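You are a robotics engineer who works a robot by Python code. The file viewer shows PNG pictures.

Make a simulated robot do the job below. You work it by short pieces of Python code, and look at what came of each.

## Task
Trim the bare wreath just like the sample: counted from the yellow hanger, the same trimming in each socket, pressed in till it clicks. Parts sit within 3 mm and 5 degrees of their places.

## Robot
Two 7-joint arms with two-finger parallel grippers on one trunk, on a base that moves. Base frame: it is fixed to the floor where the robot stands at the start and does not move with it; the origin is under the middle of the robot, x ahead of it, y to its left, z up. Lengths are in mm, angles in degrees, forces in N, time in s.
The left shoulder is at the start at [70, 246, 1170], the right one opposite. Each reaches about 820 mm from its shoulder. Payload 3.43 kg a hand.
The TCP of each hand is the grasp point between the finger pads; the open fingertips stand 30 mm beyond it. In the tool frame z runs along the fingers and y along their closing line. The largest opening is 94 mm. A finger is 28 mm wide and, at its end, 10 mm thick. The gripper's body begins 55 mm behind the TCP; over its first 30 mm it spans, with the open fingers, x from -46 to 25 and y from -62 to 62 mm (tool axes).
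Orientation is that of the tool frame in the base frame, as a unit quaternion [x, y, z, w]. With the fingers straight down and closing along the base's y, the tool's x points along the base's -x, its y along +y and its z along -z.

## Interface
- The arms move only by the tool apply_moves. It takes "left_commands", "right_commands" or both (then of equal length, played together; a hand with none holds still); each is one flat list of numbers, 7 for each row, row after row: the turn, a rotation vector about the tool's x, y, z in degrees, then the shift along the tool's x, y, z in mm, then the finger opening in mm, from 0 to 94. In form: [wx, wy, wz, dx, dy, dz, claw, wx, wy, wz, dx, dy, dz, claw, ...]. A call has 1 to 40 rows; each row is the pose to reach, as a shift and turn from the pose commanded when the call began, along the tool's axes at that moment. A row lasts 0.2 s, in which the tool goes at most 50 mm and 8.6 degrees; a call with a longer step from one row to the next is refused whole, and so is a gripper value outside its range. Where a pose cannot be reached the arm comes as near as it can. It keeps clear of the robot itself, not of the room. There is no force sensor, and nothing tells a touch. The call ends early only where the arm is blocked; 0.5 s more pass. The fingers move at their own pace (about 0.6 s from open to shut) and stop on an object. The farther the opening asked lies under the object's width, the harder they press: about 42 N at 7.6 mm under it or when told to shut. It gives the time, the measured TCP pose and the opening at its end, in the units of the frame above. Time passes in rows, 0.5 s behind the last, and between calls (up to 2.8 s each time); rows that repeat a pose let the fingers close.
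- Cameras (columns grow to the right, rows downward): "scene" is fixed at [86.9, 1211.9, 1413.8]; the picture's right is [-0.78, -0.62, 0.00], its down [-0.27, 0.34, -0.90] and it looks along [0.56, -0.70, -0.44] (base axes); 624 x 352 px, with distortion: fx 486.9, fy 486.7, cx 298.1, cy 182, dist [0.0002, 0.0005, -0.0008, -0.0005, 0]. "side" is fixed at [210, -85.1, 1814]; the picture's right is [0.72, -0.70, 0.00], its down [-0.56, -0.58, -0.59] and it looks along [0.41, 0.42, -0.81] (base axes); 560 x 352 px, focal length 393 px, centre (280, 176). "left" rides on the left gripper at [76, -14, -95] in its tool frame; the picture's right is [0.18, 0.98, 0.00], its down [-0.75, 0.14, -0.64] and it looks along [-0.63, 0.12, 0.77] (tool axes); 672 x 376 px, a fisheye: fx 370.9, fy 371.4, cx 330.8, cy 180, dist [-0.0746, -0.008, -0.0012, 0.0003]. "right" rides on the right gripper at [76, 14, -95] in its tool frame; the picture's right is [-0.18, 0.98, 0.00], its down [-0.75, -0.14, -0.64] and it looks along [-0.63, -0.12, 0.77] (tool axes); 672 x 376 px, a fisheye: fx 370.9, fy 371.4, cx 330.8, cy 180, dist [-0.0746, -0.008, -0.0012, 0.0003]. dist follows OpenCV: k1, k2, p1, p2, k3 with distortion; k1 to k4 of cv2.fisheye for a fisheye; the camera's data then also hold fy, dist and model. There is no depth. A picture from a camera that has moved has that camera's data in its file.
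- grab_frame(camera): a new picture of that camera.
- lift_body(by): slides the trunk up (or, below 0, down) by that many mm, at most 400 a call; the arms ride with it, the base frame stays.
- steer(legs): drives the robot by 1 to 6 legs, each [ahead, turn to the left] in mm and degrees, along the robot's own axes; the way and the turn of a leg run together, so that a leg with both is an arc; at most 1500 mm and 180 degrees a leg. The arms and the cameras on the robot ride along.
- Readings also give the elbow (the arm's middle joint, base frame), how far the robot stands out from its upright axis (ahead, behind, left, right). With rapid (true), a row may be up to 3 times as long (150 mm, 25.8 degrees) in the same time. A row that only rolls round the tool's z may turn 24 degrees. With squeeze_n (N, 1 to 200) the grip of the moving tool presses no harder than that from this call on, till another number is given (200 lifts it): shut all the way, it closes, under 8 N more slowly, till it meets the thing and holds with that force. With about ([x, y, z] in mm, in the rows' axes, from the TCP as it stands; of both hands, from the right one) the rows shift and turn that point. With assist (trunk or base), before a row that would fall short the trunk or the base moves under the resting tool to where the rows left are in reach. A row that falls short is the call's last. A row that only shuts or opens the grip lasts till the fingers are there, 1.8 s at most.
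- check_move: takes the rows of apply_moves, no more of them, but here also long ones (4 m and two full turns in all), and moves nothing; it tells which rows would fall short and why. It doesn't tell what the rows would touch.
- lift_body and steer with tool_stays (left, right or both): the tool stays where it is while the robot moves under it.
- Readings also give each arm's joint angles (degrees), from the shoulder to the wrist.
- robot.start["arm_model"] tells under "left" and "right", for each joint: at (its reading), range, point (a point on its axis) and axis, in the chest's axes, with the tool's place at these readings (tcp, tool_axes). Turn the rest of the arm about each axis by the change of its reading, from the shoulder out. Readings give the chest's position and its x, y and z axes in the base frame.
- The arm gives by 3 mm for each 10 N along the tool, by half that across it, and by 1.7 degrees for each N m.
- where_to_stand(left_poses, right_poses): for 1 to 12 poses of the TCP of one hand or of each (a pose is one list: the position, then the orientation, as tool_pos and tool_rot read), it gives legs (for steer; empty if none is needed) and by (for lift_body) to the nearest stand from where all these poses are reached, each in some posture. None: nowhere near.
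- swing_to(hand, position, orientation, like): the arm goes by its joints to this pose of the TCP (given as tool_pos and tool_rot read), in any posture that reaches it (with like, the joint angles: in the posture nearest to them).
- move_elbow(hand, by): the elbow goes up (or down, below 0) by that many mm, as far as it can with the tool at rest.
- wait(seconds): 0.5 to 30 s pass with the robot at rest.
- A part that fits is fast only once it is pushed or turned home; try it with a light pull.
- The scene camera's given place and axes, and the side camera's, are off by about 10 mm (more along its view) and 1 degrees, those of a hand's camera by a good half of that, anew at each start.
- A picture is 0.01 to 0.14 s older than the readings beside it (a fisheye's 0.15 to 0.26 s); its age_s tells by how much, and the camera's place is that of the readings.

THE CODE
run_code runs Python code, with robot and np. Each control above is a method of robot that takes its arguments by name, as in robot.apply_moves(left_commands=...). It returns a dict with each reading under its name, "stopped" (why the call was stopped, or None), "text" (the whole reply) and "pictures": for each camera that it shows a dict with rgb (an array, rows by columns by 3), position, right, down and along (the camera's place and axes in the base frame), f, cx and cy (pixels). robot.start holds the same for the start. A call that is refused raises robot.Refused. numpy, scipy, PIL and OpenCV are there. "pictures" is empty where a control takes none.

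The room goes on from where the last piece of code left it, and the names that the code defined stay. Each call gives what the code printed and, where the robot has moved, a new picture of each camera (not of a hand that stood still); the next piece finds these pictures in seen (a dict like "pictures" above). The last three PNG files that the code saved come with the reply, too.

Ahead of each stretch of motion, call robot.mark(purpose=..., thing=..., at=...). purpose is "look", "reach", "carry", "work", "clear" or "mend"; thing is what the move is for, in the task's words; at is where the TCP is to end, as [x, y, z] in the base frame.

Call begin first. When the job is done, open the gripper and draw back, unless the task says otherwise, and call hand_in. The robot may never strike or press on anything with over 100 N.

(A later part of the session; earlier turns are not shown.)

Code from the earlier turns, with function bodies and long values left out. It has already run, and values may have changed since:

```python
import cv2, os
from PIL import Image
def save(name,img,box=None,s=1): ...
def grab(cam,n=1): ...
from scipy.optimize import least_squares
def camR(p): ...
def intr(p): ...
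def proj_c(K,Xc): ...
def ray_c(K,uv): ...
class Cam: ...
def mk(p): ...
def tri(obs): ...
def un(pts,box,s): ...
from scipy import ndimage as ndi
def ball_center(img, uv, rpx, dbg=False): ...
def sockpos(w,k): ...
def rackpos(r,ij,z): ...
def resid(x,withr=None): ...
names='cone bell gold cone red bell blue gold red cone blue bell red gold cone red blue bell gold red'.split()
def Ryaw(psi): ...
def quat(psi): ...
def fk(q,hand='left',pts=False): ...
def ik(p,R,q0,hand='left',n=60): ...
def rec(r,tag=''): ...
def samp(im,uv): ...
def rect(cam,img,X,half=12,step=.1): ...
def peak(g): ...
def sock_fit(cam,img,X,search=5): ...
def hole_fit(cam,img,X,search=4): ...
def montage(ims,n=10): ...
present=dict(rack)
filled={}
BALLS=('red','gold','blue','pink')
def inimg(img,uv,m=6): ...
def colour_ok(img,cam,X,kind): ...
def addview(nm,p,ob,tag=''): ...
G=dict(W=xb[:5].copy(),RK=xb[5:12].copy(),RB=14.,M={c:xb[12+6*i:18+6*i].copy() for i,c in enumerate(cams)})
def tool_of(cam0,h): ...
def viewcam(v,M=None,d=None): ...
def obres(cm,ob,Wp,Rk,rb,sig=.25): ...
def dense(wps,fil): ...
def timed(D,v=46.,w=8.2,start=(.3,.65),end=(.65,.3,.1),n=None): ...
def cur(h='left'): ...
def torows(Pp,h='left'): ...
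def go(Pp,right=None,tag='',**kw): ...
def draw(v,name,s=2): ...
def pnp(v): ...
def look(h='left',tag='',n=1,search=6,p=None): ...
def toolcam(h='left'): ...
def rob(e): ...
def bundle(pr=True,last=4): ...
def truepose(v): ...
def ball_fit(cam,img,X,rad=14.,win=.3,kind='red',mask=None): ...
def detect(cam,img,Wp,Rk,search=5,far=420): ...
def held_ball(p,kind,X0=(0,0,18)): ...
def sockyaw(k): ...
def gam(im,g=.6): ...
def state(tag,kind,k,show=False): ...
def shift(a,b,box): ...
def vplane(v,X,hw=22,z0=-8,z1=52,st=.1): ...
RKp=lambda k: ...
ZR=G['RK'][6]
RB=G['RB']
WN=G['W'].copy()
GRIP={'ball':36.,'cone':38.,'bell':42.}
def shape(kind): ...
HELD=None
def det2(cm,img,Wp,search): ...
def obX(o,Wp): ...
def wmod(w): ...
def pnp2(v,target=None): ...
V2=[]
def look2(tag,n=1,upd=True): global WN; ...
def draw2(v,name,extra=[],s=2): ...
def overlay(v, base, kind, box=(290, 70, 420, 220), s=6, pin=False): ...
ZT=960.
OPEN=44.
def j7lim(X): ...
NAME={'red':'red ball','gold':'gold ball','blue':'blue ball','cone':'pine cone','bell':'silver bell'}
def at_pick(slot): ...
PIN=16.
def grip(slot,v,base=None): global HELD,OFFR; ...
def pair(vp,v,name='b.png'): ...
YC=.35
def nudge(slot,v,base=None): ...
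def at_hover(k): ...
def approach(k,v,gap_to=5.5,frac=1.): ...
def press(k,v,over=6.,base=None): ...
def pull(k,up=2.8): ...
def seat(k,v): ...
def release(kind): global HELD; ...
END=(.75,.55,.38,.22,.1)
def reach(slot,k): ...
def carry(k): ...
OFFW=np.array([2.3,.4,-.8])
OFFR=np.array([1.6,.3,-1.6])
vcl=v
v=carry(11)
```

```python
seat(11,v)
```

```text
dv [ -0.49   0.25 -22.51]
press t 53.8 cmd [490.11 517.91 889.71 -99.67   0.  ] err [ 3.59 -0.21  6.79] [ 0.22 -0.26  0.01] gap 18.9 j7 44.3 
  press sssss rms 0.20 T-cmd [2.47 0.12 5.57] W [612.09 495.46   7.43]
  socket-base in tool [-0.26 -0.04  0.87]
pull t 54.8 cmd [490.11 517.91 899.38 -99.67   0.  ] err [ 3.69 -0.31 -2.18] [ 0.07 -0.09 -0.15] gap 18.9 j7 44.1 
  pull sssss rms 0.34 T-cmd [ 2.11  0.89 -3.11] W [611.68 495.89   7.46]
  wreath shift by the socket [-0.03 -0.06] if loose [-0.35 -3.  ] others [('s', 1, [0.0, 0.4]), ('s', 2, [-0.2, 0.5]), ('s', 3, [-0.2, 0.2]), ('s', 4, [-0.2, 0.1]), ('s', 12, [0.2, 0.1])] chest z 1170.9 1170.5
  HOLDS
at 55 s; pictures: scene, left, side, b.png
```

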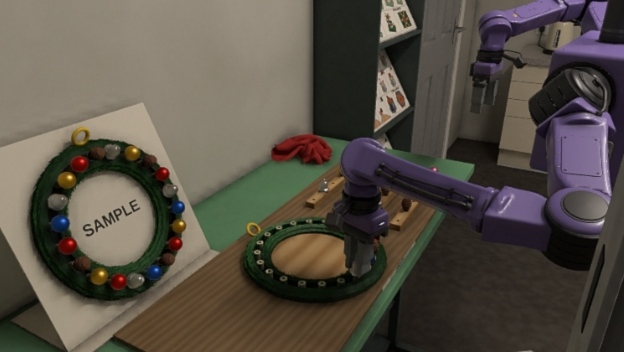

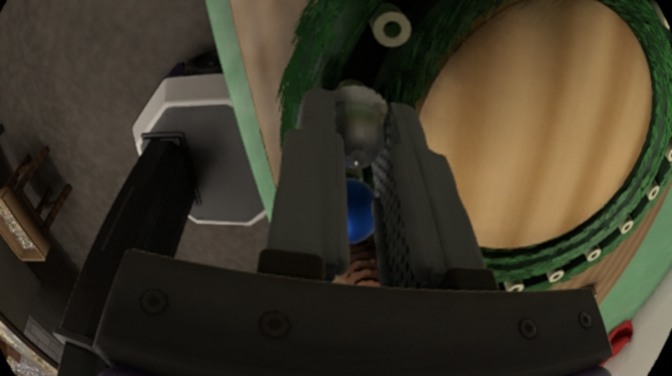

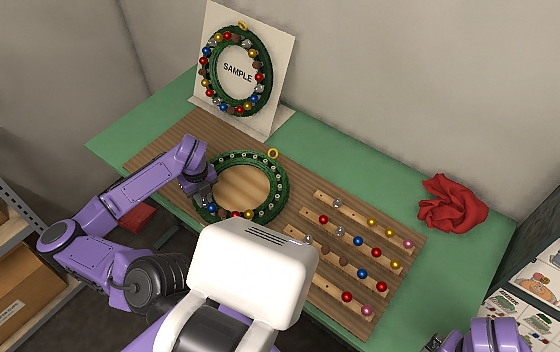

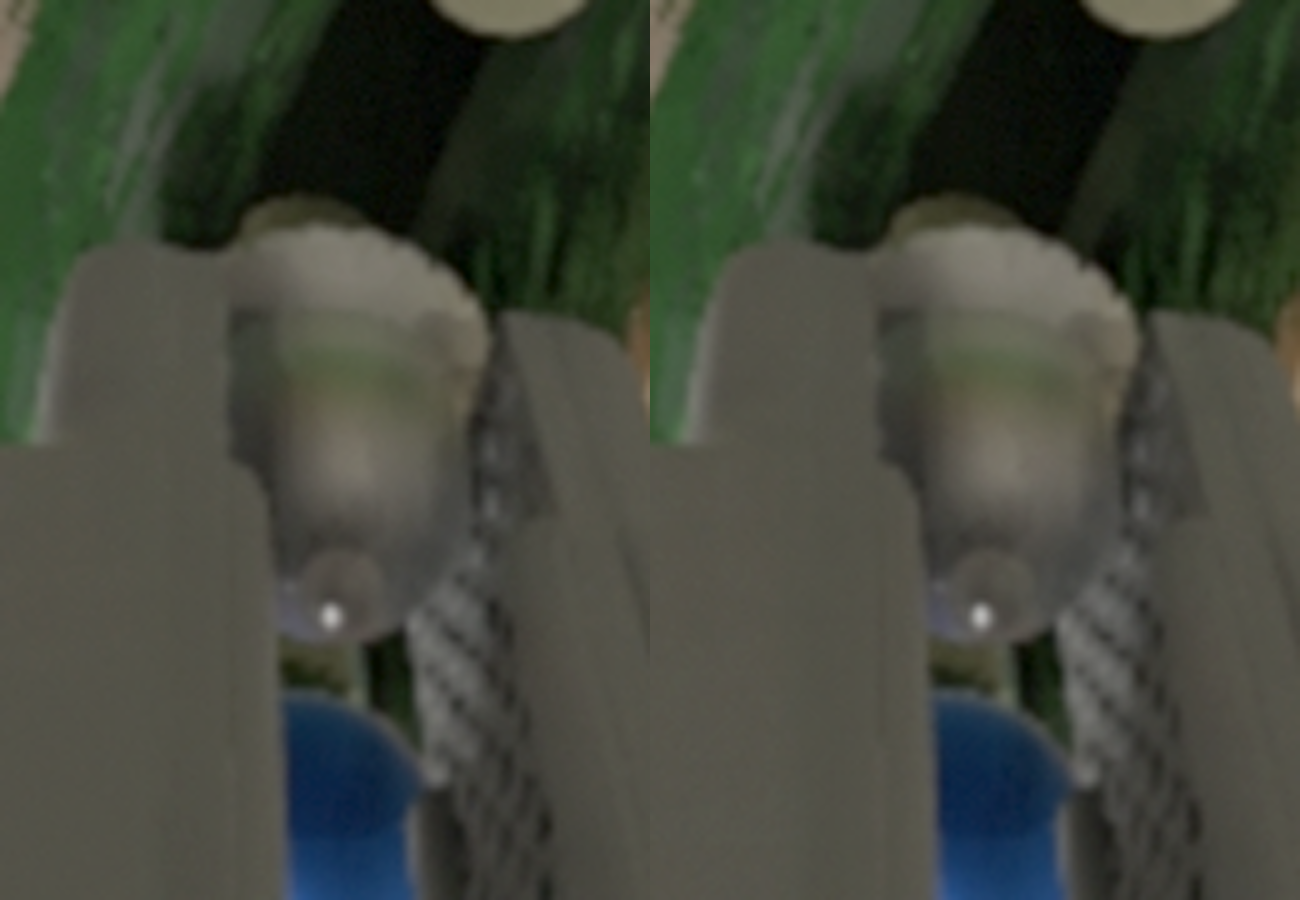

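```python
def pull(k,up=3.):
    vp=HELD['vp']; c=cur(); offz=.5*(HELD['offz']-1.3); neutral=vp['T'][2]-offz
    a=c.copy(); a[2]=neutral; b=c.copy(); b[2]=neutral+up; go([a,b],tag='pull'); v=look2('pull',2)
    o0={o[:2]:o[2] for o in vp['ob']}; sh=[(o[0],o[1],np.round(o[2]-o0[o[:2]],1).tolist()) for o in v['ob'] if o[:2] in o0]
    cm=viewcam(vp); cu=Cam(cm.K,cm.C+[0,0,up],cm.R); S=sockpos(vp['W'],k); ex=cu.proj(S-[0,0,8])[0]-cm.proj(S-[0,0,8])[0]
    s_=shift(vp['img'],v['img'],(310,10,430,82)); print('  wreath shift by the socket',s_,'if loose',ex,'others',sh[:6])
    v['held']=s_ is not None and abs(s_[1])<.25*abs(ex[1]); filled[k]=HELD['kind']; print('  HOLDS' if v['held'] else '  DOUBT'); return v
def release(kind):
    global HELD
    before=V2[-1]['img']; c=cur(); c[4]=OPEN; robot.mark(purpose='clear',thing=NAME[kind],at=c[:3].tolist()); go([c],tag='open'); HELD=None
    p=grab('left',1); print('  spring-back px',shift(before,p['rgb'],(310,10,430,78))); return p
def fetch(slot,k):
    global vpick
    kind=present[slot]; v=reach(slot,k); vpick=v
    if len(v['ob'])<2 and kind not in BALLS: draw2(v,'a.png'); Image.fromarray(overlay(v,v['base'],kind)).save('b.png'); raise RuntimeError('few features')
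    if abs(v['base'][1]-YC)>2.2 or abs(v['base'][0])>4 or abs(v['base'][2]-GRIP[shape(kind)])>(2.5 if kind=='bell' else 4): v=nudge(slot,v); vpick=v
    grip(slot,v); v=carry(k); show_hover(v,k); return v
def show_hover(v,k):
    kind=HELD['kind']; box=(300,55,410,205); im=overlay(v,HELD['base'],kind,box,pin=True); A=np.linspace(0,2*np.pi,36,endpoint=False)
    for rr in (3.25,7.1):
        for u in toolcam().proj(v['st']+np.stack([rr*np.cos(A),rr*np.sin(A),0*A],1)): cv2.circle(im,tuple(np.round(((u-box[:2]+.5)*6-.5)*16).astype(int)),14,(255,0,255),-1,cv2.LINE_AA,4)
    Image.fromarray(np.hstack([overlay(vpick,vpick['base'],kind,box),im])).save('c.png')
release('bell'); v=fetch((2,1),12)
```

```text
open t 55.3 cmd [490.11 517.91 899.38 -99.67  44.  ] err [3.79 0.29 1.12] [ 0.07 -0.09 -0.15] gap 43.7 j7 44.1 
  spring-back px [-1.22 -1.71]
reach t 58.7 cmd [ 692.53  234.4   881.47 -108.67   44.  ] err [4.07 1.7  0.53] [ 0.12  0.23 -0.3 ] gap 43.7 j7 96.7 
  pick hhbh rms 0.16 T-cmd [2.47 1.43 0.65] W [611.68 495.89   7.46]
  hole in tool [-1.35 -0.25 38.25]
  by ball [-1.22 -0.37 38.25] size [-0.56 -0.57 37.26] 1.0
close t 59.9 cmd [ 691.46  233.46  881.47 -108.67    0.  ] err [ 2.84  1.24 -0.07] [ 0.03  0.16 -0.3 ] gap 26.4 j7 97.0 
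carry t 63.4 cmd [ 502.63  553.54  913.87 -117.67    0.  ] err [ 5.17 -0.34 -0.07] [-0.06  0.1   0.03] gap 26.4 j7 19.9 
  hover sssssssshh rms 0.80 T-cmd [ 2.33  1.97 -0.1 ] W [610.41 497.47   7.48]
  held [ 0.    0.35 37.15] by ball [-0.73  0.6  37.15] size [ 1.16 -0.03 34.3 ] 0.69
  socket in tool [-0.54 -0.65 61.96] seen base [-0.73  0.6  37.15]
at 63 s; pictures: scene, left, side, c.png
```

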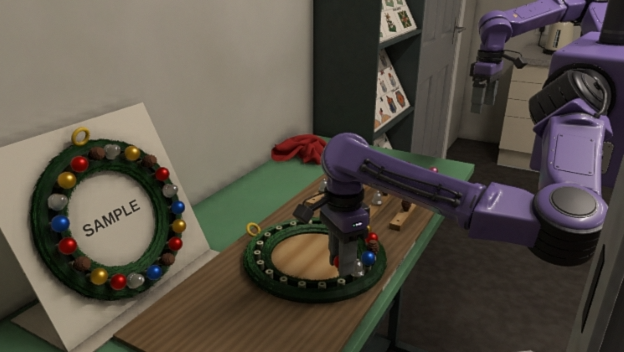

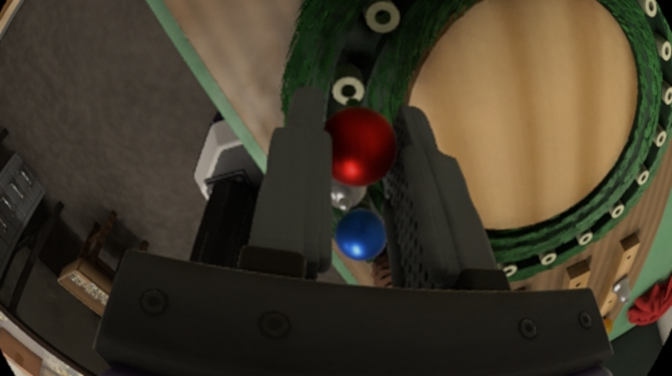

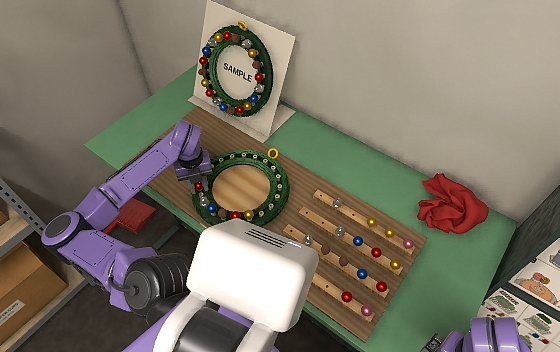

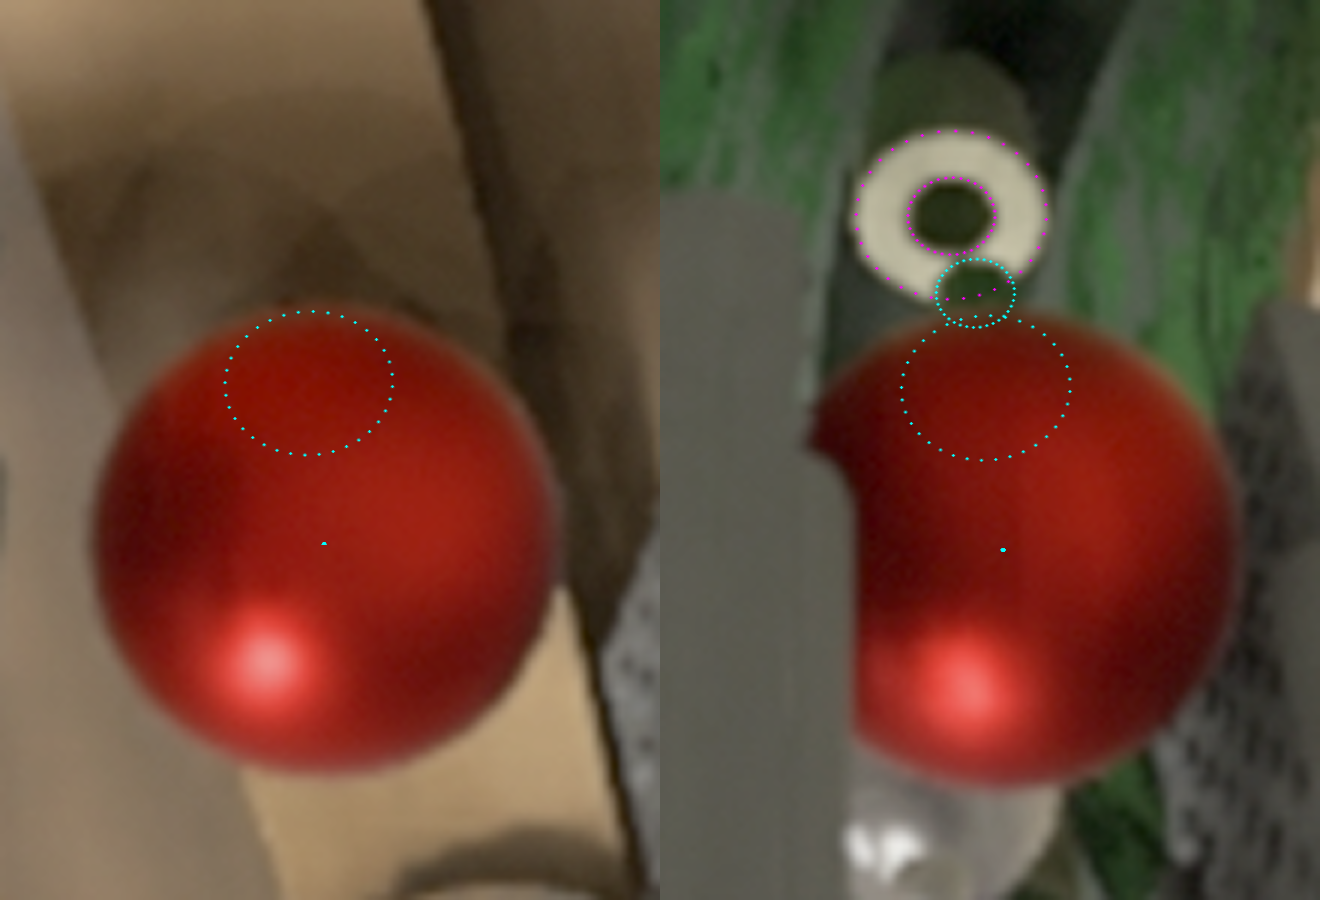

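```python
if seat(12,v):
    release('red'); v=fetch((3,3),13)
```

```text
dv [ -1.09   0.75 -24.8 ]
press t 65.0 cmd [ 501.55  554.29  883.07 -117.67    0.  ] err [ 3.15 -0.89  6.33] [ 0.34 -0.33 -0.17] gap 26.4 j7 21.5 
  press sssssh rms 0.25 T-cmd [2.65 1.44 5.63] W [610.88 497.27   7.26]
  socket-base in tool [ 0.63 -0.02 -0.27]
pull t 65.7 cmd [ 501.55  554.29  892.4  -117.67    0.  ] err [ 3.25 -0.79 -3.  ] [ 0.16 -0.04 -0.07] gap 26.4 j7 21.4 
  pull sssssh rms 0.36 T-cmd [ 2.91  1.06 -4.36] W [610.99 497.04   7.3 ]
  wreath shift by the socket [-0.13  0.31] if loose [-0.38 -3.45] others [('s', 2, [-0.0, 0.3]), ('s', 3, [0.1, 0.3]), ('s', 4, [-0.1, 0.4]), ('s', 5, [-0.1, 0.6]), ('s', 13, [-0.1, 0.4]), ('h', (3, 0), [-0.0, 0.4])]
  HOLDS
open t 66.2 cmd [ 501.55  554.29  892.4  -117.67   44.  ] err [ 2.75 -0.19 -0.4 ] [ 0.06 -0.1  -0.07] gap 44.1 j7 21.3 
  spring-back px [ 0.72 -2.65]
reach t 70.2 cmd [ 783.55  133.49  881.47 -126.67   44.  ] err [ 3.15  0.11 -0.37] [ 0.1   0.05 -0.1 ] gap 44.1 j7 70.5 
  pick hhb rms 0.18 T-cmd [ 3.69 -0.91  0.77] W [610.99 497.04   7.3 ]
  hole in tool [-0.27 -2.32 38.38]
  by ball [-0.18 -2.41 38.38] size [ 0.98 -2.75 36.59] 0.92
nudge t 71.0 cmd [ 781.23  134.99  879.09 -126.67   36.  ] err [3.07 0.21 0.01] [ 0.1   0.05 -0.1 ] gap 36.2 j7 71.2 
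  pick hhb rms 0.25 T-cmd [ 3.73 -0.69 -1.86] W [610.99 497.04   7.3 ]
  hole in tool [-0.31  0.51 33.36]
  by ball [-0.11  0.55 33.36] size [ 1.33  0.07 31.25] 0.89
close t 71.8 cmd [ 781.23  134.99  879.09 -126.67    0.  ] err [ 3.37  0.21 -0.09] [ 0.1   0.05 -0.1 ] gap 26.1 j7 71.1 
carry t 75.8 cmd [ 525.44  585.15  908.98 -135.67    0.  ] err [ 2.26  0.15 -0.38] [-0.15  0.06 -0.03] gap 26.1 j7 -0.7 
  hover sssssshh rms 0.41 T-cmd [2.12 1.7  0.6 ] W [610.41 497.81   7.27]
  held [-0.11  0.35 32.26] by ball [ 0.95  0.06 32.26] size [ 0.19  0.31 33.37] 0.6
  socket in tool [-0.52  0.49 57.76] seen base [ 0.95  0.06 32.26]
at 76 s; pictures: scene, left, side, b.png, c.png
```

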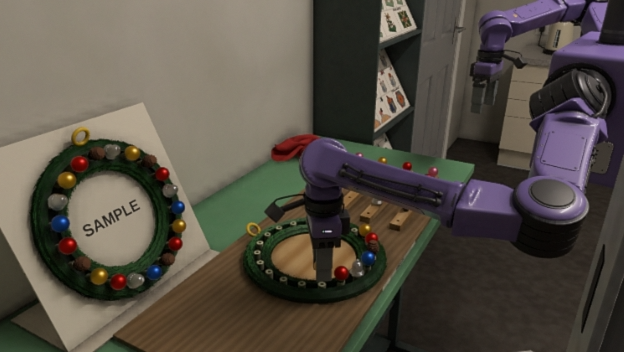

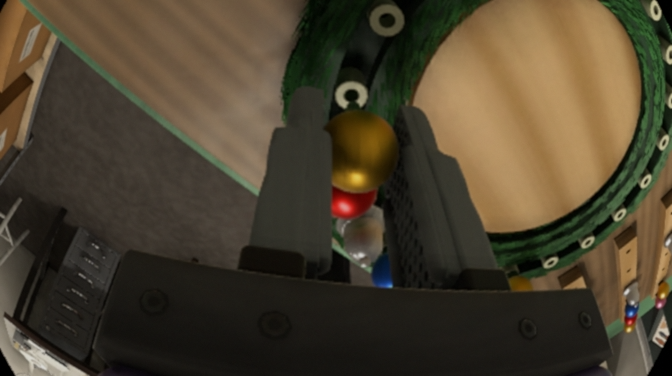

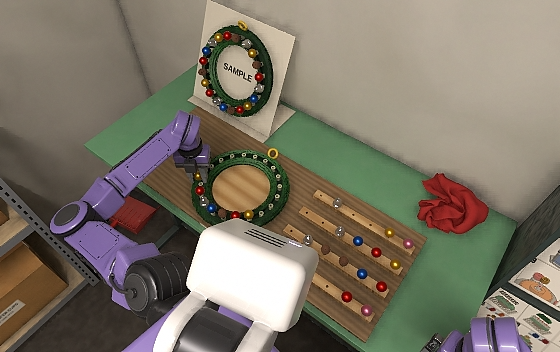

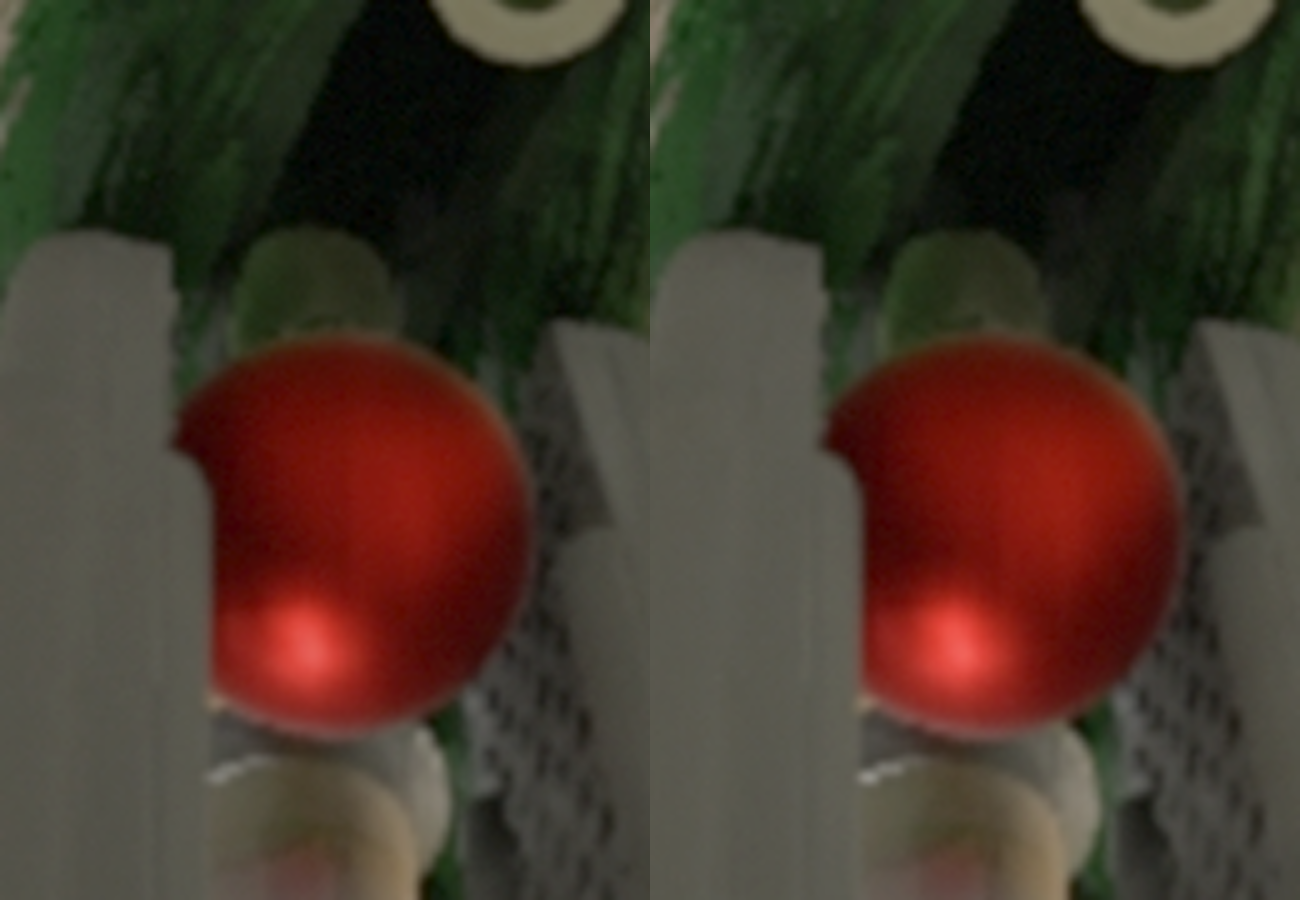

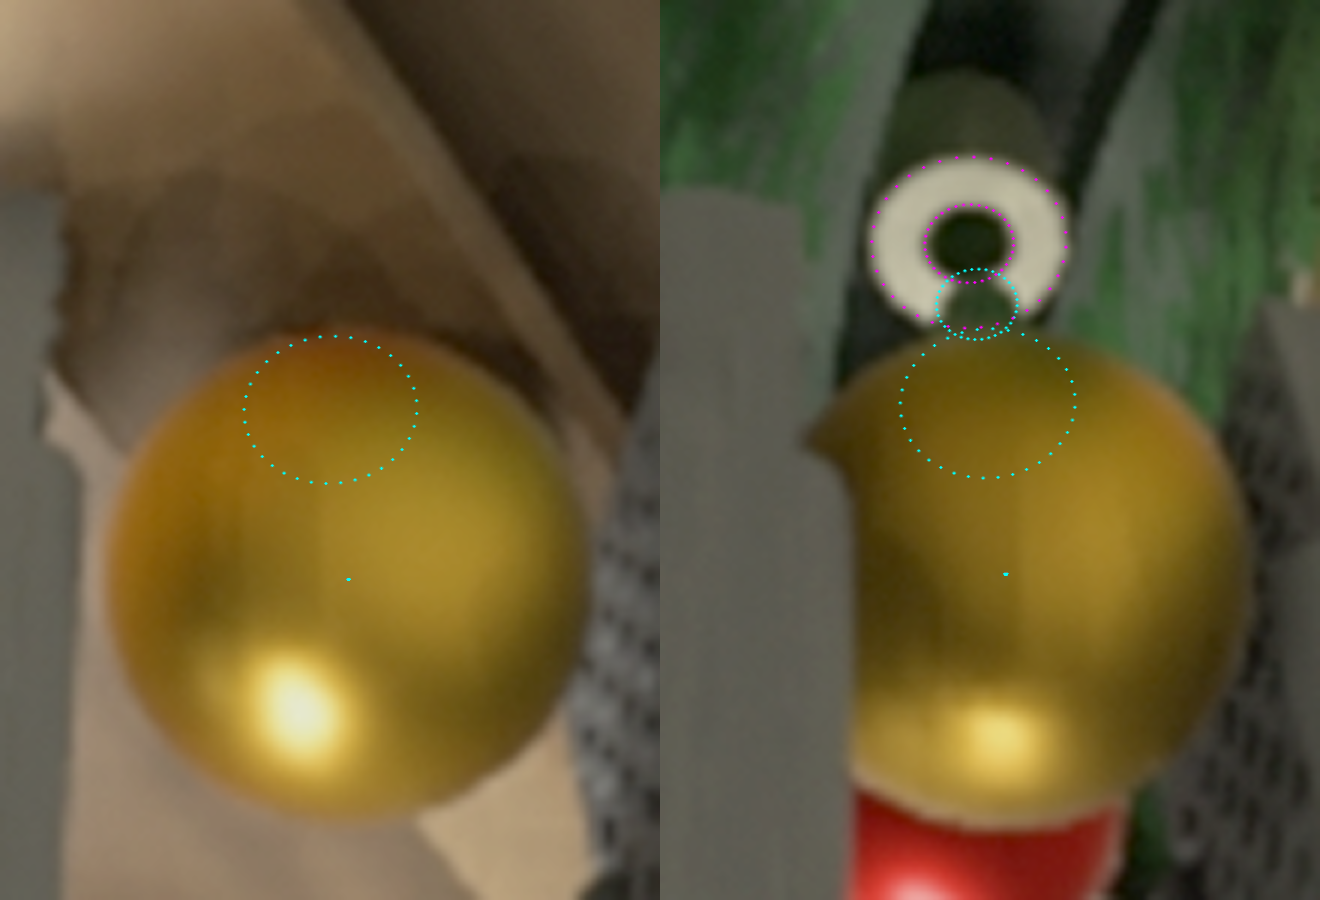

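```python
def grip(slot,v,base=None):
    global HELD
    kind=present[slot]; base=np.array(v['base'] if base is None else base,float); c=cur(); e=np.array([base[0],base[1]-YC,0]); rows=[]
    if abs(e[1])>.8 or abs(e[0])>2.5:
        e[0]*=abs(e[0])>1.5; c[:3]+=Ryaw(c[3])@e; base=base-e; c[4]=36 if kind!='bell' else 34; rows.append(c.copy())
    robot.mark(purpose='reach',thing=NAME[kind],at=c[:3].tolist())
    c[4]=0; rows.append(c.copy()); r=go(rows,tag='close',squeeze_n=25)
    lo,hi={'ball':(24.5,28),'cone':(21,26),'bell':(17,21)}[shape(kind)]
    if not lo<r['left_finger_gap']<hi: raise RuntimeError('odd gap')
    v=look2('closed',2); b=v['Rt'].T@(rackpos(G['RK'],slot,ZR)-v['T']); print('  hole in tool',b)
    if len(v['ob'])>=2: base=b
    else: base[2]-=1
    base[1]=YC; HELD=dict(kind=kind,base=base,slot=slot,gap=r['left_finger_gap'],adj=1,vcl=v); present.pop(slot); return r
def fetch(slot,k):
    global vpick
    kind=present[slot]; v=reach(slot,k); vpick=v
    if len(v['ob'])<2 and kind not in BALLS: draw2(v,'a.png'); Image.fromarray(overlay(v,v['base'],kind)).save('b.png'); raise RuntimeError('few features')
    if abs(v['base'][1]-YC)>3.5 or abs(v['base'][0])>5 or not (-1.5 if kind=='bell' else -3.5)<v['base'][2]-GRIP[shape(kind)]<4: v=nudge(slot,v); vpick=v
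    grip(slot,v); vpick=HELD['vcl']; vpick['base']=HELD['base'].copy(); v=carry(k); show_hover(v,k); return v
OFFR=np.array([2.,.3,-.8]); OFFW=np.array([2.3,1.,-.3])
HELD['base']=np.array([0.,.3,32.8])
if seat(13,v):
    release('gold'); v=fetch((0,1),14)
```

```text
dv [ -0.31  -0.54 -24.96]
press t 77.5 cmd [ 525.12  584.61  878.02 -135.67    0.  ] err [ 2.78 -0.11  9.08] [ 0.34 -0.23 -0.28] gap 26.1 j7 1.3 
  press ssssshh rms 0.58 T-cmd [2.24 1.18 7.39] W [610.73 497.31   7.24]
  socket-base in tool [-0.07  0.26  0.79]
pull t 78.2 cmd [ 525.12  584.61  888.76 -135.67    0.  ] err [ 3.28  0.69 -1.26] [ 0.    0.   -0.28] gap 26.1 j7 0.9 
  pull ssssshh rms 0.45 T-cmd [ 2.21  1.84 -3.21] W [610.43 497.72   7.17]
  wreath shift by the socket [0.13 0.01] if loose [-0.38 -3.57] others [('s', 3, [-0.4, -0.1]), ('s', 4, [-0.4, -0.2]), ('s', 5, [-0.3, -0.5]), ('s', 6, [-0.6, -0.5]), ('s', 14, [0.1, 0.0]), ('h', (2, 0), [-0.1, -0.6])]
  HOLDS
open t 78.8 cmd [ 525.12  584.61  888.76 -135.67   44.  ] err [3.88 0.69 0.04] [ 0.06  0.15 -0.18] gap 44.4 j7 0.9 
  spring-back px [-0.33 -0.61]
reach t 82.2 cmd [ 542.5   212.69  882.67 -135.     44.  ] err [ 1.7   0.51 -1.27] [ 0.15 -0.06 -0.44] gap 44.4 j7 95.0 
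  pick h rms 0.11 T-cmd [-0.25  0.25 -1.18] W [610.43 497.72   7.17]
  hole in tool [ 1.53  1.57 37.63]
Traceback (most recent call last):
  File "code46", line 23, in <module>
    release('gold'); v=fetch((0,1),14)
                       ~~~~~^^^^^^^^^^
  File "code46", line 17, in fetch
    if len(v['ob'])<2 and kind not in BALLS: draw2(v,'a.png'); Image.fromarray(overlay(v,v['base'],kind)).save('b.png'); raise RuntimeError('few features')
                                                                                                                         ^^^^^^^^^^^^^^^^^^^^^^^^^^^^^^^^^^
RuntimeError: few features
at 82 s; pictures: scene, left, side, a.png, b.png
```

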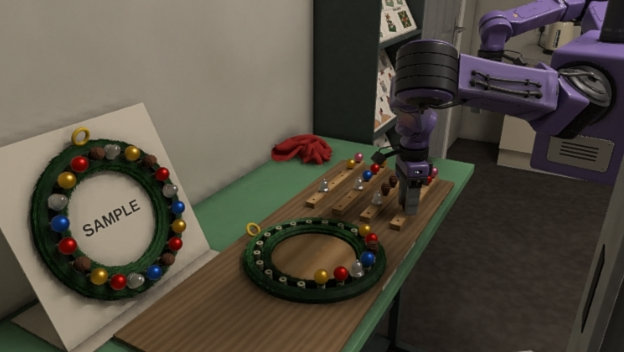

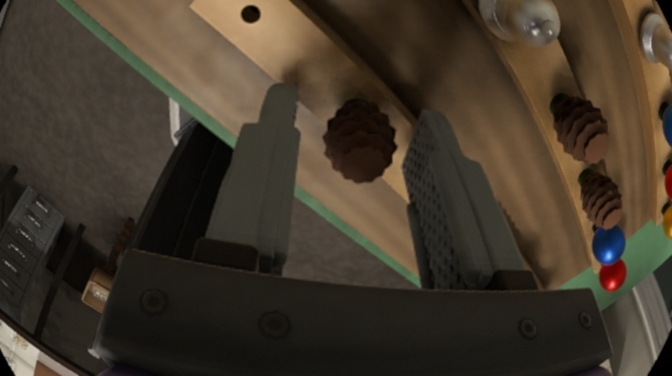

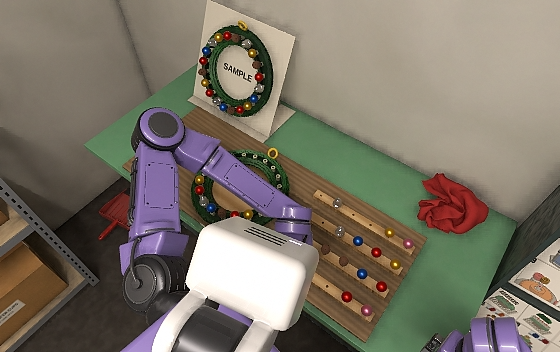

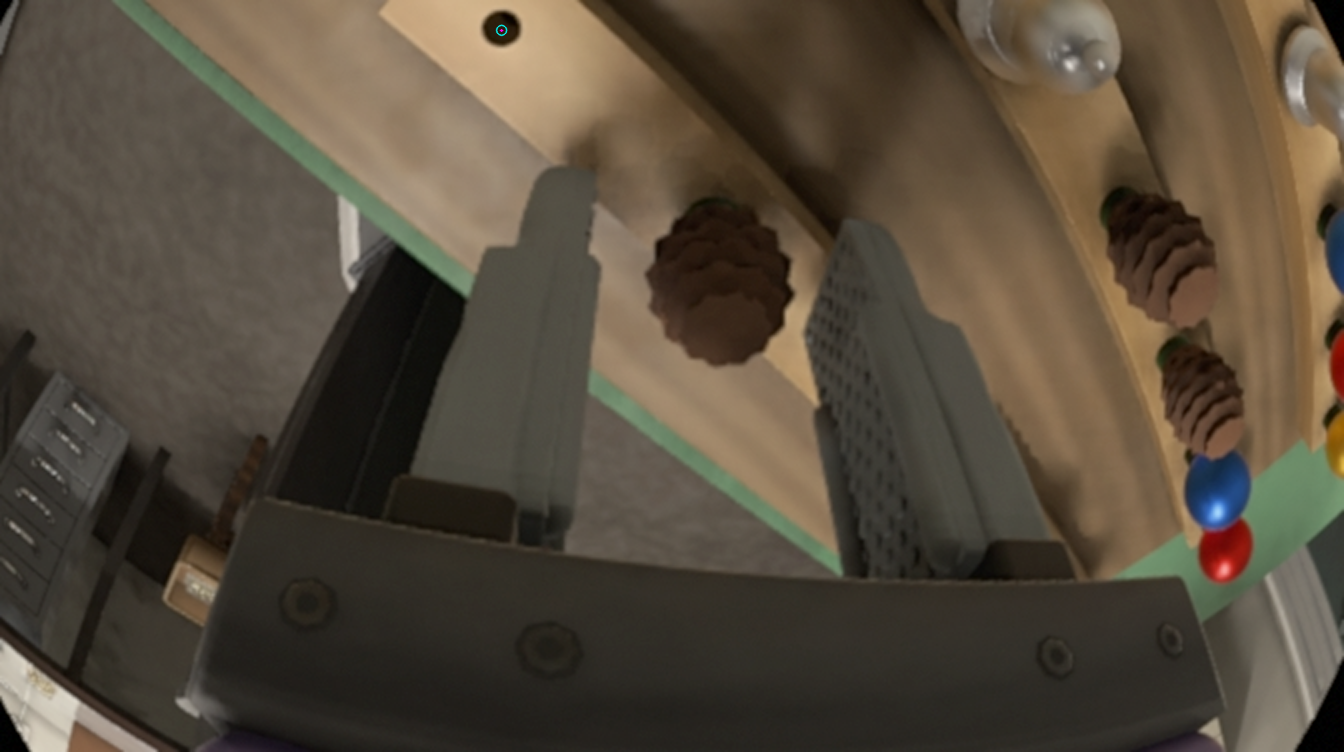

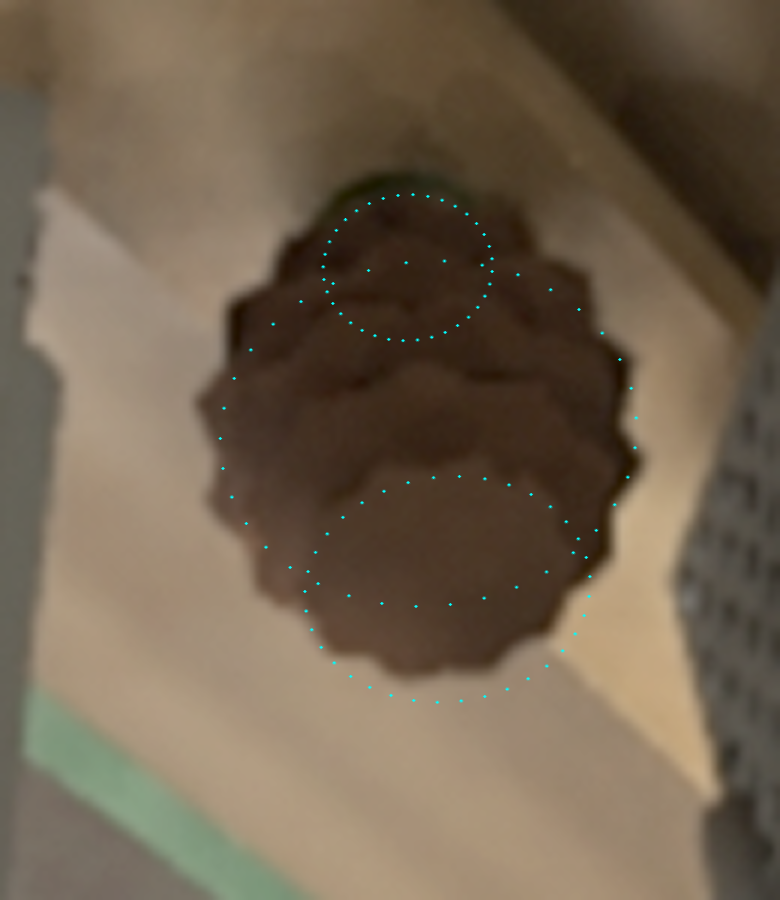

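```python
def hole_fit(cam,img,X,search=4):
    im=ndi.gaussian_filter(img.astype(float).mean(2),.4); X=np.array(X,float); st=.2
    R_=rect(cam,im.astype(np.float32),X,6+search,st); g=np.arange(-6,6+1e-6,st); rr=np.hypot(*np.meshgrid(g,g))
    T=ndi.gaussian_filter((rr>3.1).astype(np.float32),2); m=cv2.matchTemplate(R_,T,cv2.TM_CCOEFF_NORMED); iy,ix=np.unravel_index(m.argmax(),m.shape)
    X[0]+=ix*st-search; X[1]-=iy*st-search; A=np.linspace(0,2*np.pi,36,endpoint=False); u=np.stack([np.cos(A),np.sin(A),0*A],1); rr=np.linspace(1.5,5,41); c,s=np.cos(A),np.sin(A)
    for it in range(2):
        v=samp(im,cam.proj((X+rr[None,:,None]*u[:,None,:]).reshape(-1,3)).reshape(36,41,2)); j,b=peak(ndi.gaussian_filter1d(np.gradient(v,axis=1),3,axis=1)); r_=np.interp(j,np.arange(41),rr)
        f=least_squares(lambda p:r_-p[2]-p[0]*c-p[1]*s-p[3]*np.cos(2*A)-p[4]*np.sin(2*A),[0,0,3,0,0],loss='cauchy',f_scale=.25); X[:2]+=f.x[:2]
    return cam.proj(X)[0],m.max() if 2.3<f.x[2]<4 else 0
v=at_pick((0,1)); cm=viewcam(v)
for k in [(1,4),(1,5)]:
    X=rackpos(G['RK'],k,G['RK'][5]); uv,al,q=ball_fit(cm,v['img'],X,RB,.3,present[k]); print(k,uv,cm.proj(X)[0],q,np.linalg.norm(X-cm.C)*np.sin(al),colour_ok(v['img'],cm,X,present[k]))
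    if q>.4 and not any(o[1]==k for o in v['ob']): v['ob'].append(('b',k,uv,al))
pnp2(v); v['T'],v['Rt']=truepose(v); v['base']=v['Rt'].T@(rackpos(G['RK'],(0,1),ZR)-v['T']); print(v['base'],v['rms'])
Image.fromarray(overlay(v,v['base'],'cone')).save('b.png')
```

```text
pick h rms 0.13 T-cmd [-0.41 -0.03 -1.11] W [610.43 497.72   7.17]
  hole in tool [ 1.84  1.48 37.69]
(1, 4) [609.52 244.28] [609.7  244.69] 0.4722222222222222 13.115311988526507 0.875
(1, 5) [612.5  273.98] [613.33 275.12] 0.75 13.27912293492144 0.8125
[ 1.73  1.41 38.21] 0.6390594131935613
at 82 s; pictures: b.png
```

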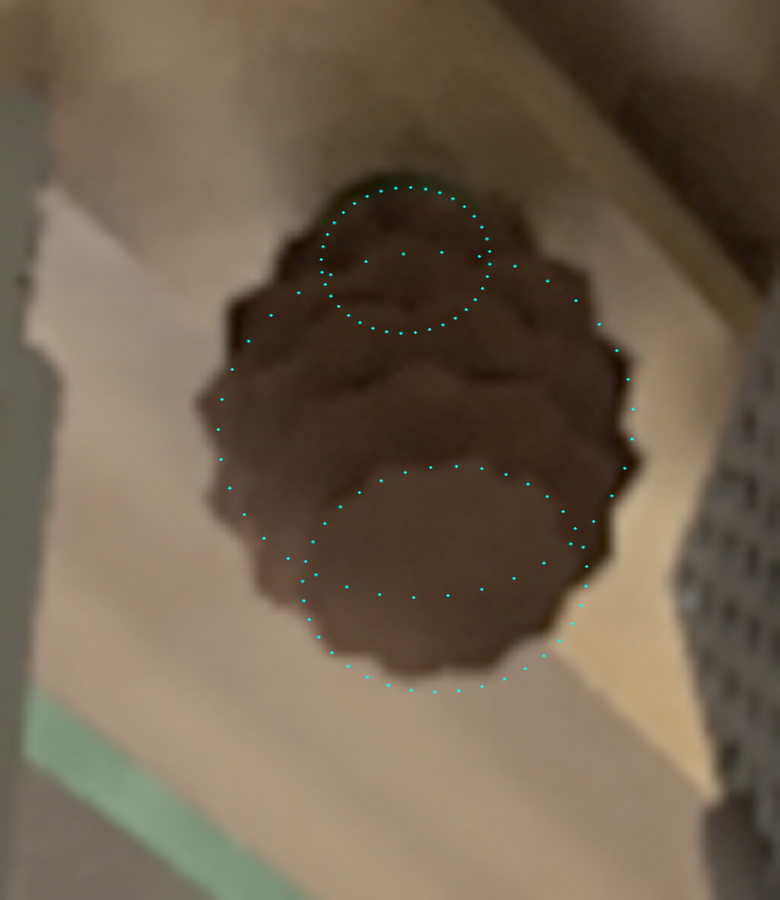

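```python
def pull(k,dz=4.5):
    vp=HELD['vp']; c=cur(); a=c.copy(); a[2]=vp['T'][2]; b=c.copy(); b[2]=vp['T'][2]+dz; go([a,b],tag='pull'); v=look2('pull',2)
    o0={o[:2]:o[2] for o in vp['ob']}; sh=[(o[0],o[1],np.round(o[2]-o0[o[:2]],1).tolist()) for o in v['ob'] if o[:2] in o0]
    s_=shift(vp['img'],v['img'],(310,10,430,82)); print('  wreath shift by the socket',s_,'(about -3 px if loose) others',sh[:5])
    v['held']=s_ is not None and abs(s_[1])<.8; filled[k]=HELD['kind']; print('  HOLDS' if v['held'] else '  DOUBT'); return v
grip((0,1),v,[2.4,1.0,38.5]); vpick=HELD['vcl']; vpick['base']=HELD['base'].copy(); v=carry(14); show_hover(v,14)
```

```text
close t 83.4 cmd [ 542.5   212.69  882.67 -135.      0.  ] err [ 1.9   0.51 -1.57] [ 0.15 -0.06 -0.44] gap 23.4 j7 95.0 
  closed h rms 0.07 T-cmd [ 0.48  0.1  -1.64] W [610.43 497.72   7.17]
  hole in tool [ 1.12  0.94 37.16]
carry t 87.0 cmd [ 554.29  605.62  912.62 -153.67    0.  ] err [ 2.91  1.38 -0.52] [ 0.14 -0.09  0.27] gap 23.4 j7 -16.2 
  hover sssssshhh rms 0.24 T-cmd [2.2  2.84 1.7 ] W [609.44 499.13   7.03]
  socket in tool [ 1.62  0.54 62.5 ] seen base [ 2.4   0.35 37.5 ]
at 87 s; pictures: scene, left, side, c.png
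```

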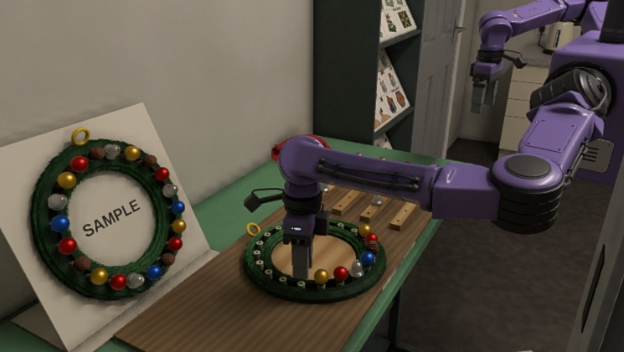

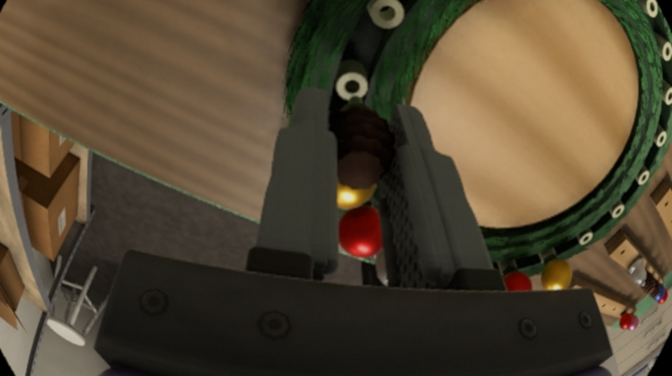

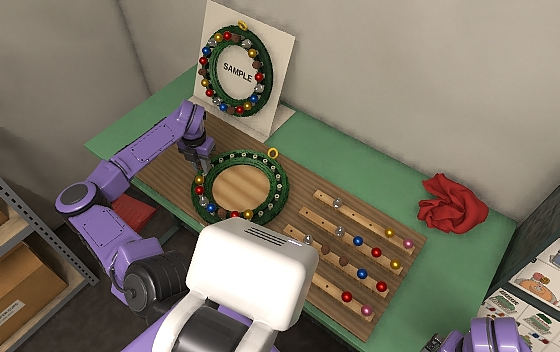

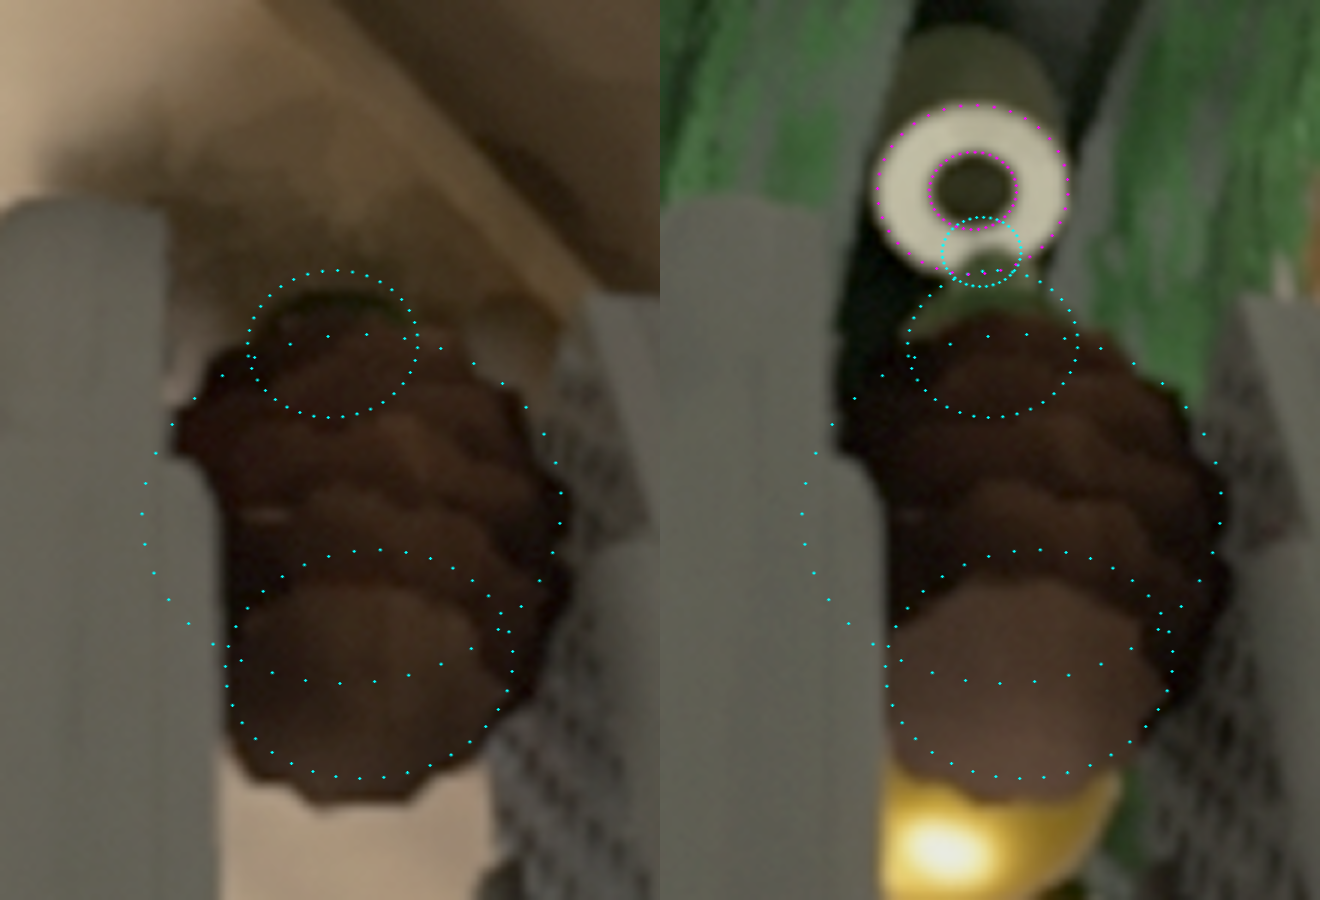

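```python
def by_pin(px,py,z):
    # middle column and top row of the pin's tip in the right half of c.png
    u=np.array([(px-660+.5)/6-.5+300,(py+.5)/6-.5+55]); A=np.linspace(0,2*np.pi,72); tc=toolcam()
    def res(b):
        q=tc.proj(np.array([b[0],b[1],z+12.7])+2.75*np.stack([np.cos(A),np.sin(A),0*A],1)); return [.5*(q[:,0].min()+q[:,0].max())-u[0],q[:,1].min()-u[1]]
    b=least_squares(res,[0,0]).x; HELD['base']=np.array([*b,z]); print('base by pin',HELD['base'])
by_pin(992,246,36.3)
if seat(14,v):
    release('cone'); v=fetch((2,4),15)
```

```text
base by pin [ 1.19  1.3  36.3 ]
  dv [  0.05   0.97 -26.2 ]
press t 88.8 cmd [ 554.34  606.59  880.42 -153.67    0.  ] err [ 4.46 -0.99  9.98] [ 0.58 -0.45  0.27] gap 23.4 j7 -13.4 
  press sssshbh rms 0.51 T-cmd [3.23 0.6  7.49] W [610.54 497.9    7.04]
  socket-base in tool [ 0.11 -0.63 -0.2 ]
pull t 89.8 cmd [ 554.34  606.59  892.41 -153.67    0.  ] err [ 4.06 -0.29 -2.41] [ 0.39 -0.14  0.15] gap 23.4 j7 -13.9 
  pull sssshbh rms 0.37 T-cmd [ 3.1   1.28 -4.16] W [609.93 498.32   6.93]
  wreath shift by the socket [-0.01 -0.16] (about -3 px if loose) others [('s', 4, [-0.8, -0.7]), ('s', 5, [-1.0, -0.9]), ('s', 6, [-1.0, -1.2]), ('s', 15, [0.0, -0.1]), ('h', (0, 2), [-0.0, -2.4])]
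  HOLDS
open t 90.5 cmd [ 554.34  606.59  892.41 -153.67   44.  ] err [ 2.96 -1.49 -0.81] [ 0.36 -0.03 -0.32] gap 44.4 j7 -14.5 
  spring-back px [-0.28 -5.68]
reach t 94.6 cmd [ 716.45   66.75  880.67 -135.     44.  ] err [ 1.75 -0.55  0.73] [ 0.11  0.04 -0.48] gap 44.4 j7 80.5 
  pick hhbb rms 0.26 T-cmd [ 2.08 -1.95 -0.12] W [609.93 498.32   6.93]
  hole in tool [ 1.5  -1.59 36.68]
  by ball [ 1.62 -1.69 36.68] size [ 2.52 -1.97 35.28] 1.0
close t 95.8 cmd [ 716.15   69.34  880.67 -135.      0.  ] err [ 0.95 -0.44  0.23] [ 0.26 -0.02  0.03] gap 26.3 j7 81.0 
  closed hhb rms 0.20 T-cmd [ 2.11 -2.13 -2.37] W [609.93 498.32   6.93]
  hole in tool [-0.01  0.24 34.43]
carry t 100.0 cmd [ 592.96  617.95  909.55 -171.67    0.  ] err [ 3.34  1.85 -0.35] [-0.11 -0.12  0.04] gap 26.3 j7 -29.2 
  hover ssssshhh rms 0.44 T-cmd [ 2.33  3.42 -1.13] W [609.46 498.93   7.16]
  held [-0.01  0.35 34.43] by ball [-0.08  0.44 34.43] size [ 0.89  0.11 32.99] 0.72
  socket in tool [-1.26  2.18 56.59] seen base [-0.08  0.44 34.43]
at 100 s; pictures: scene, left, side, b.png, c.png
```

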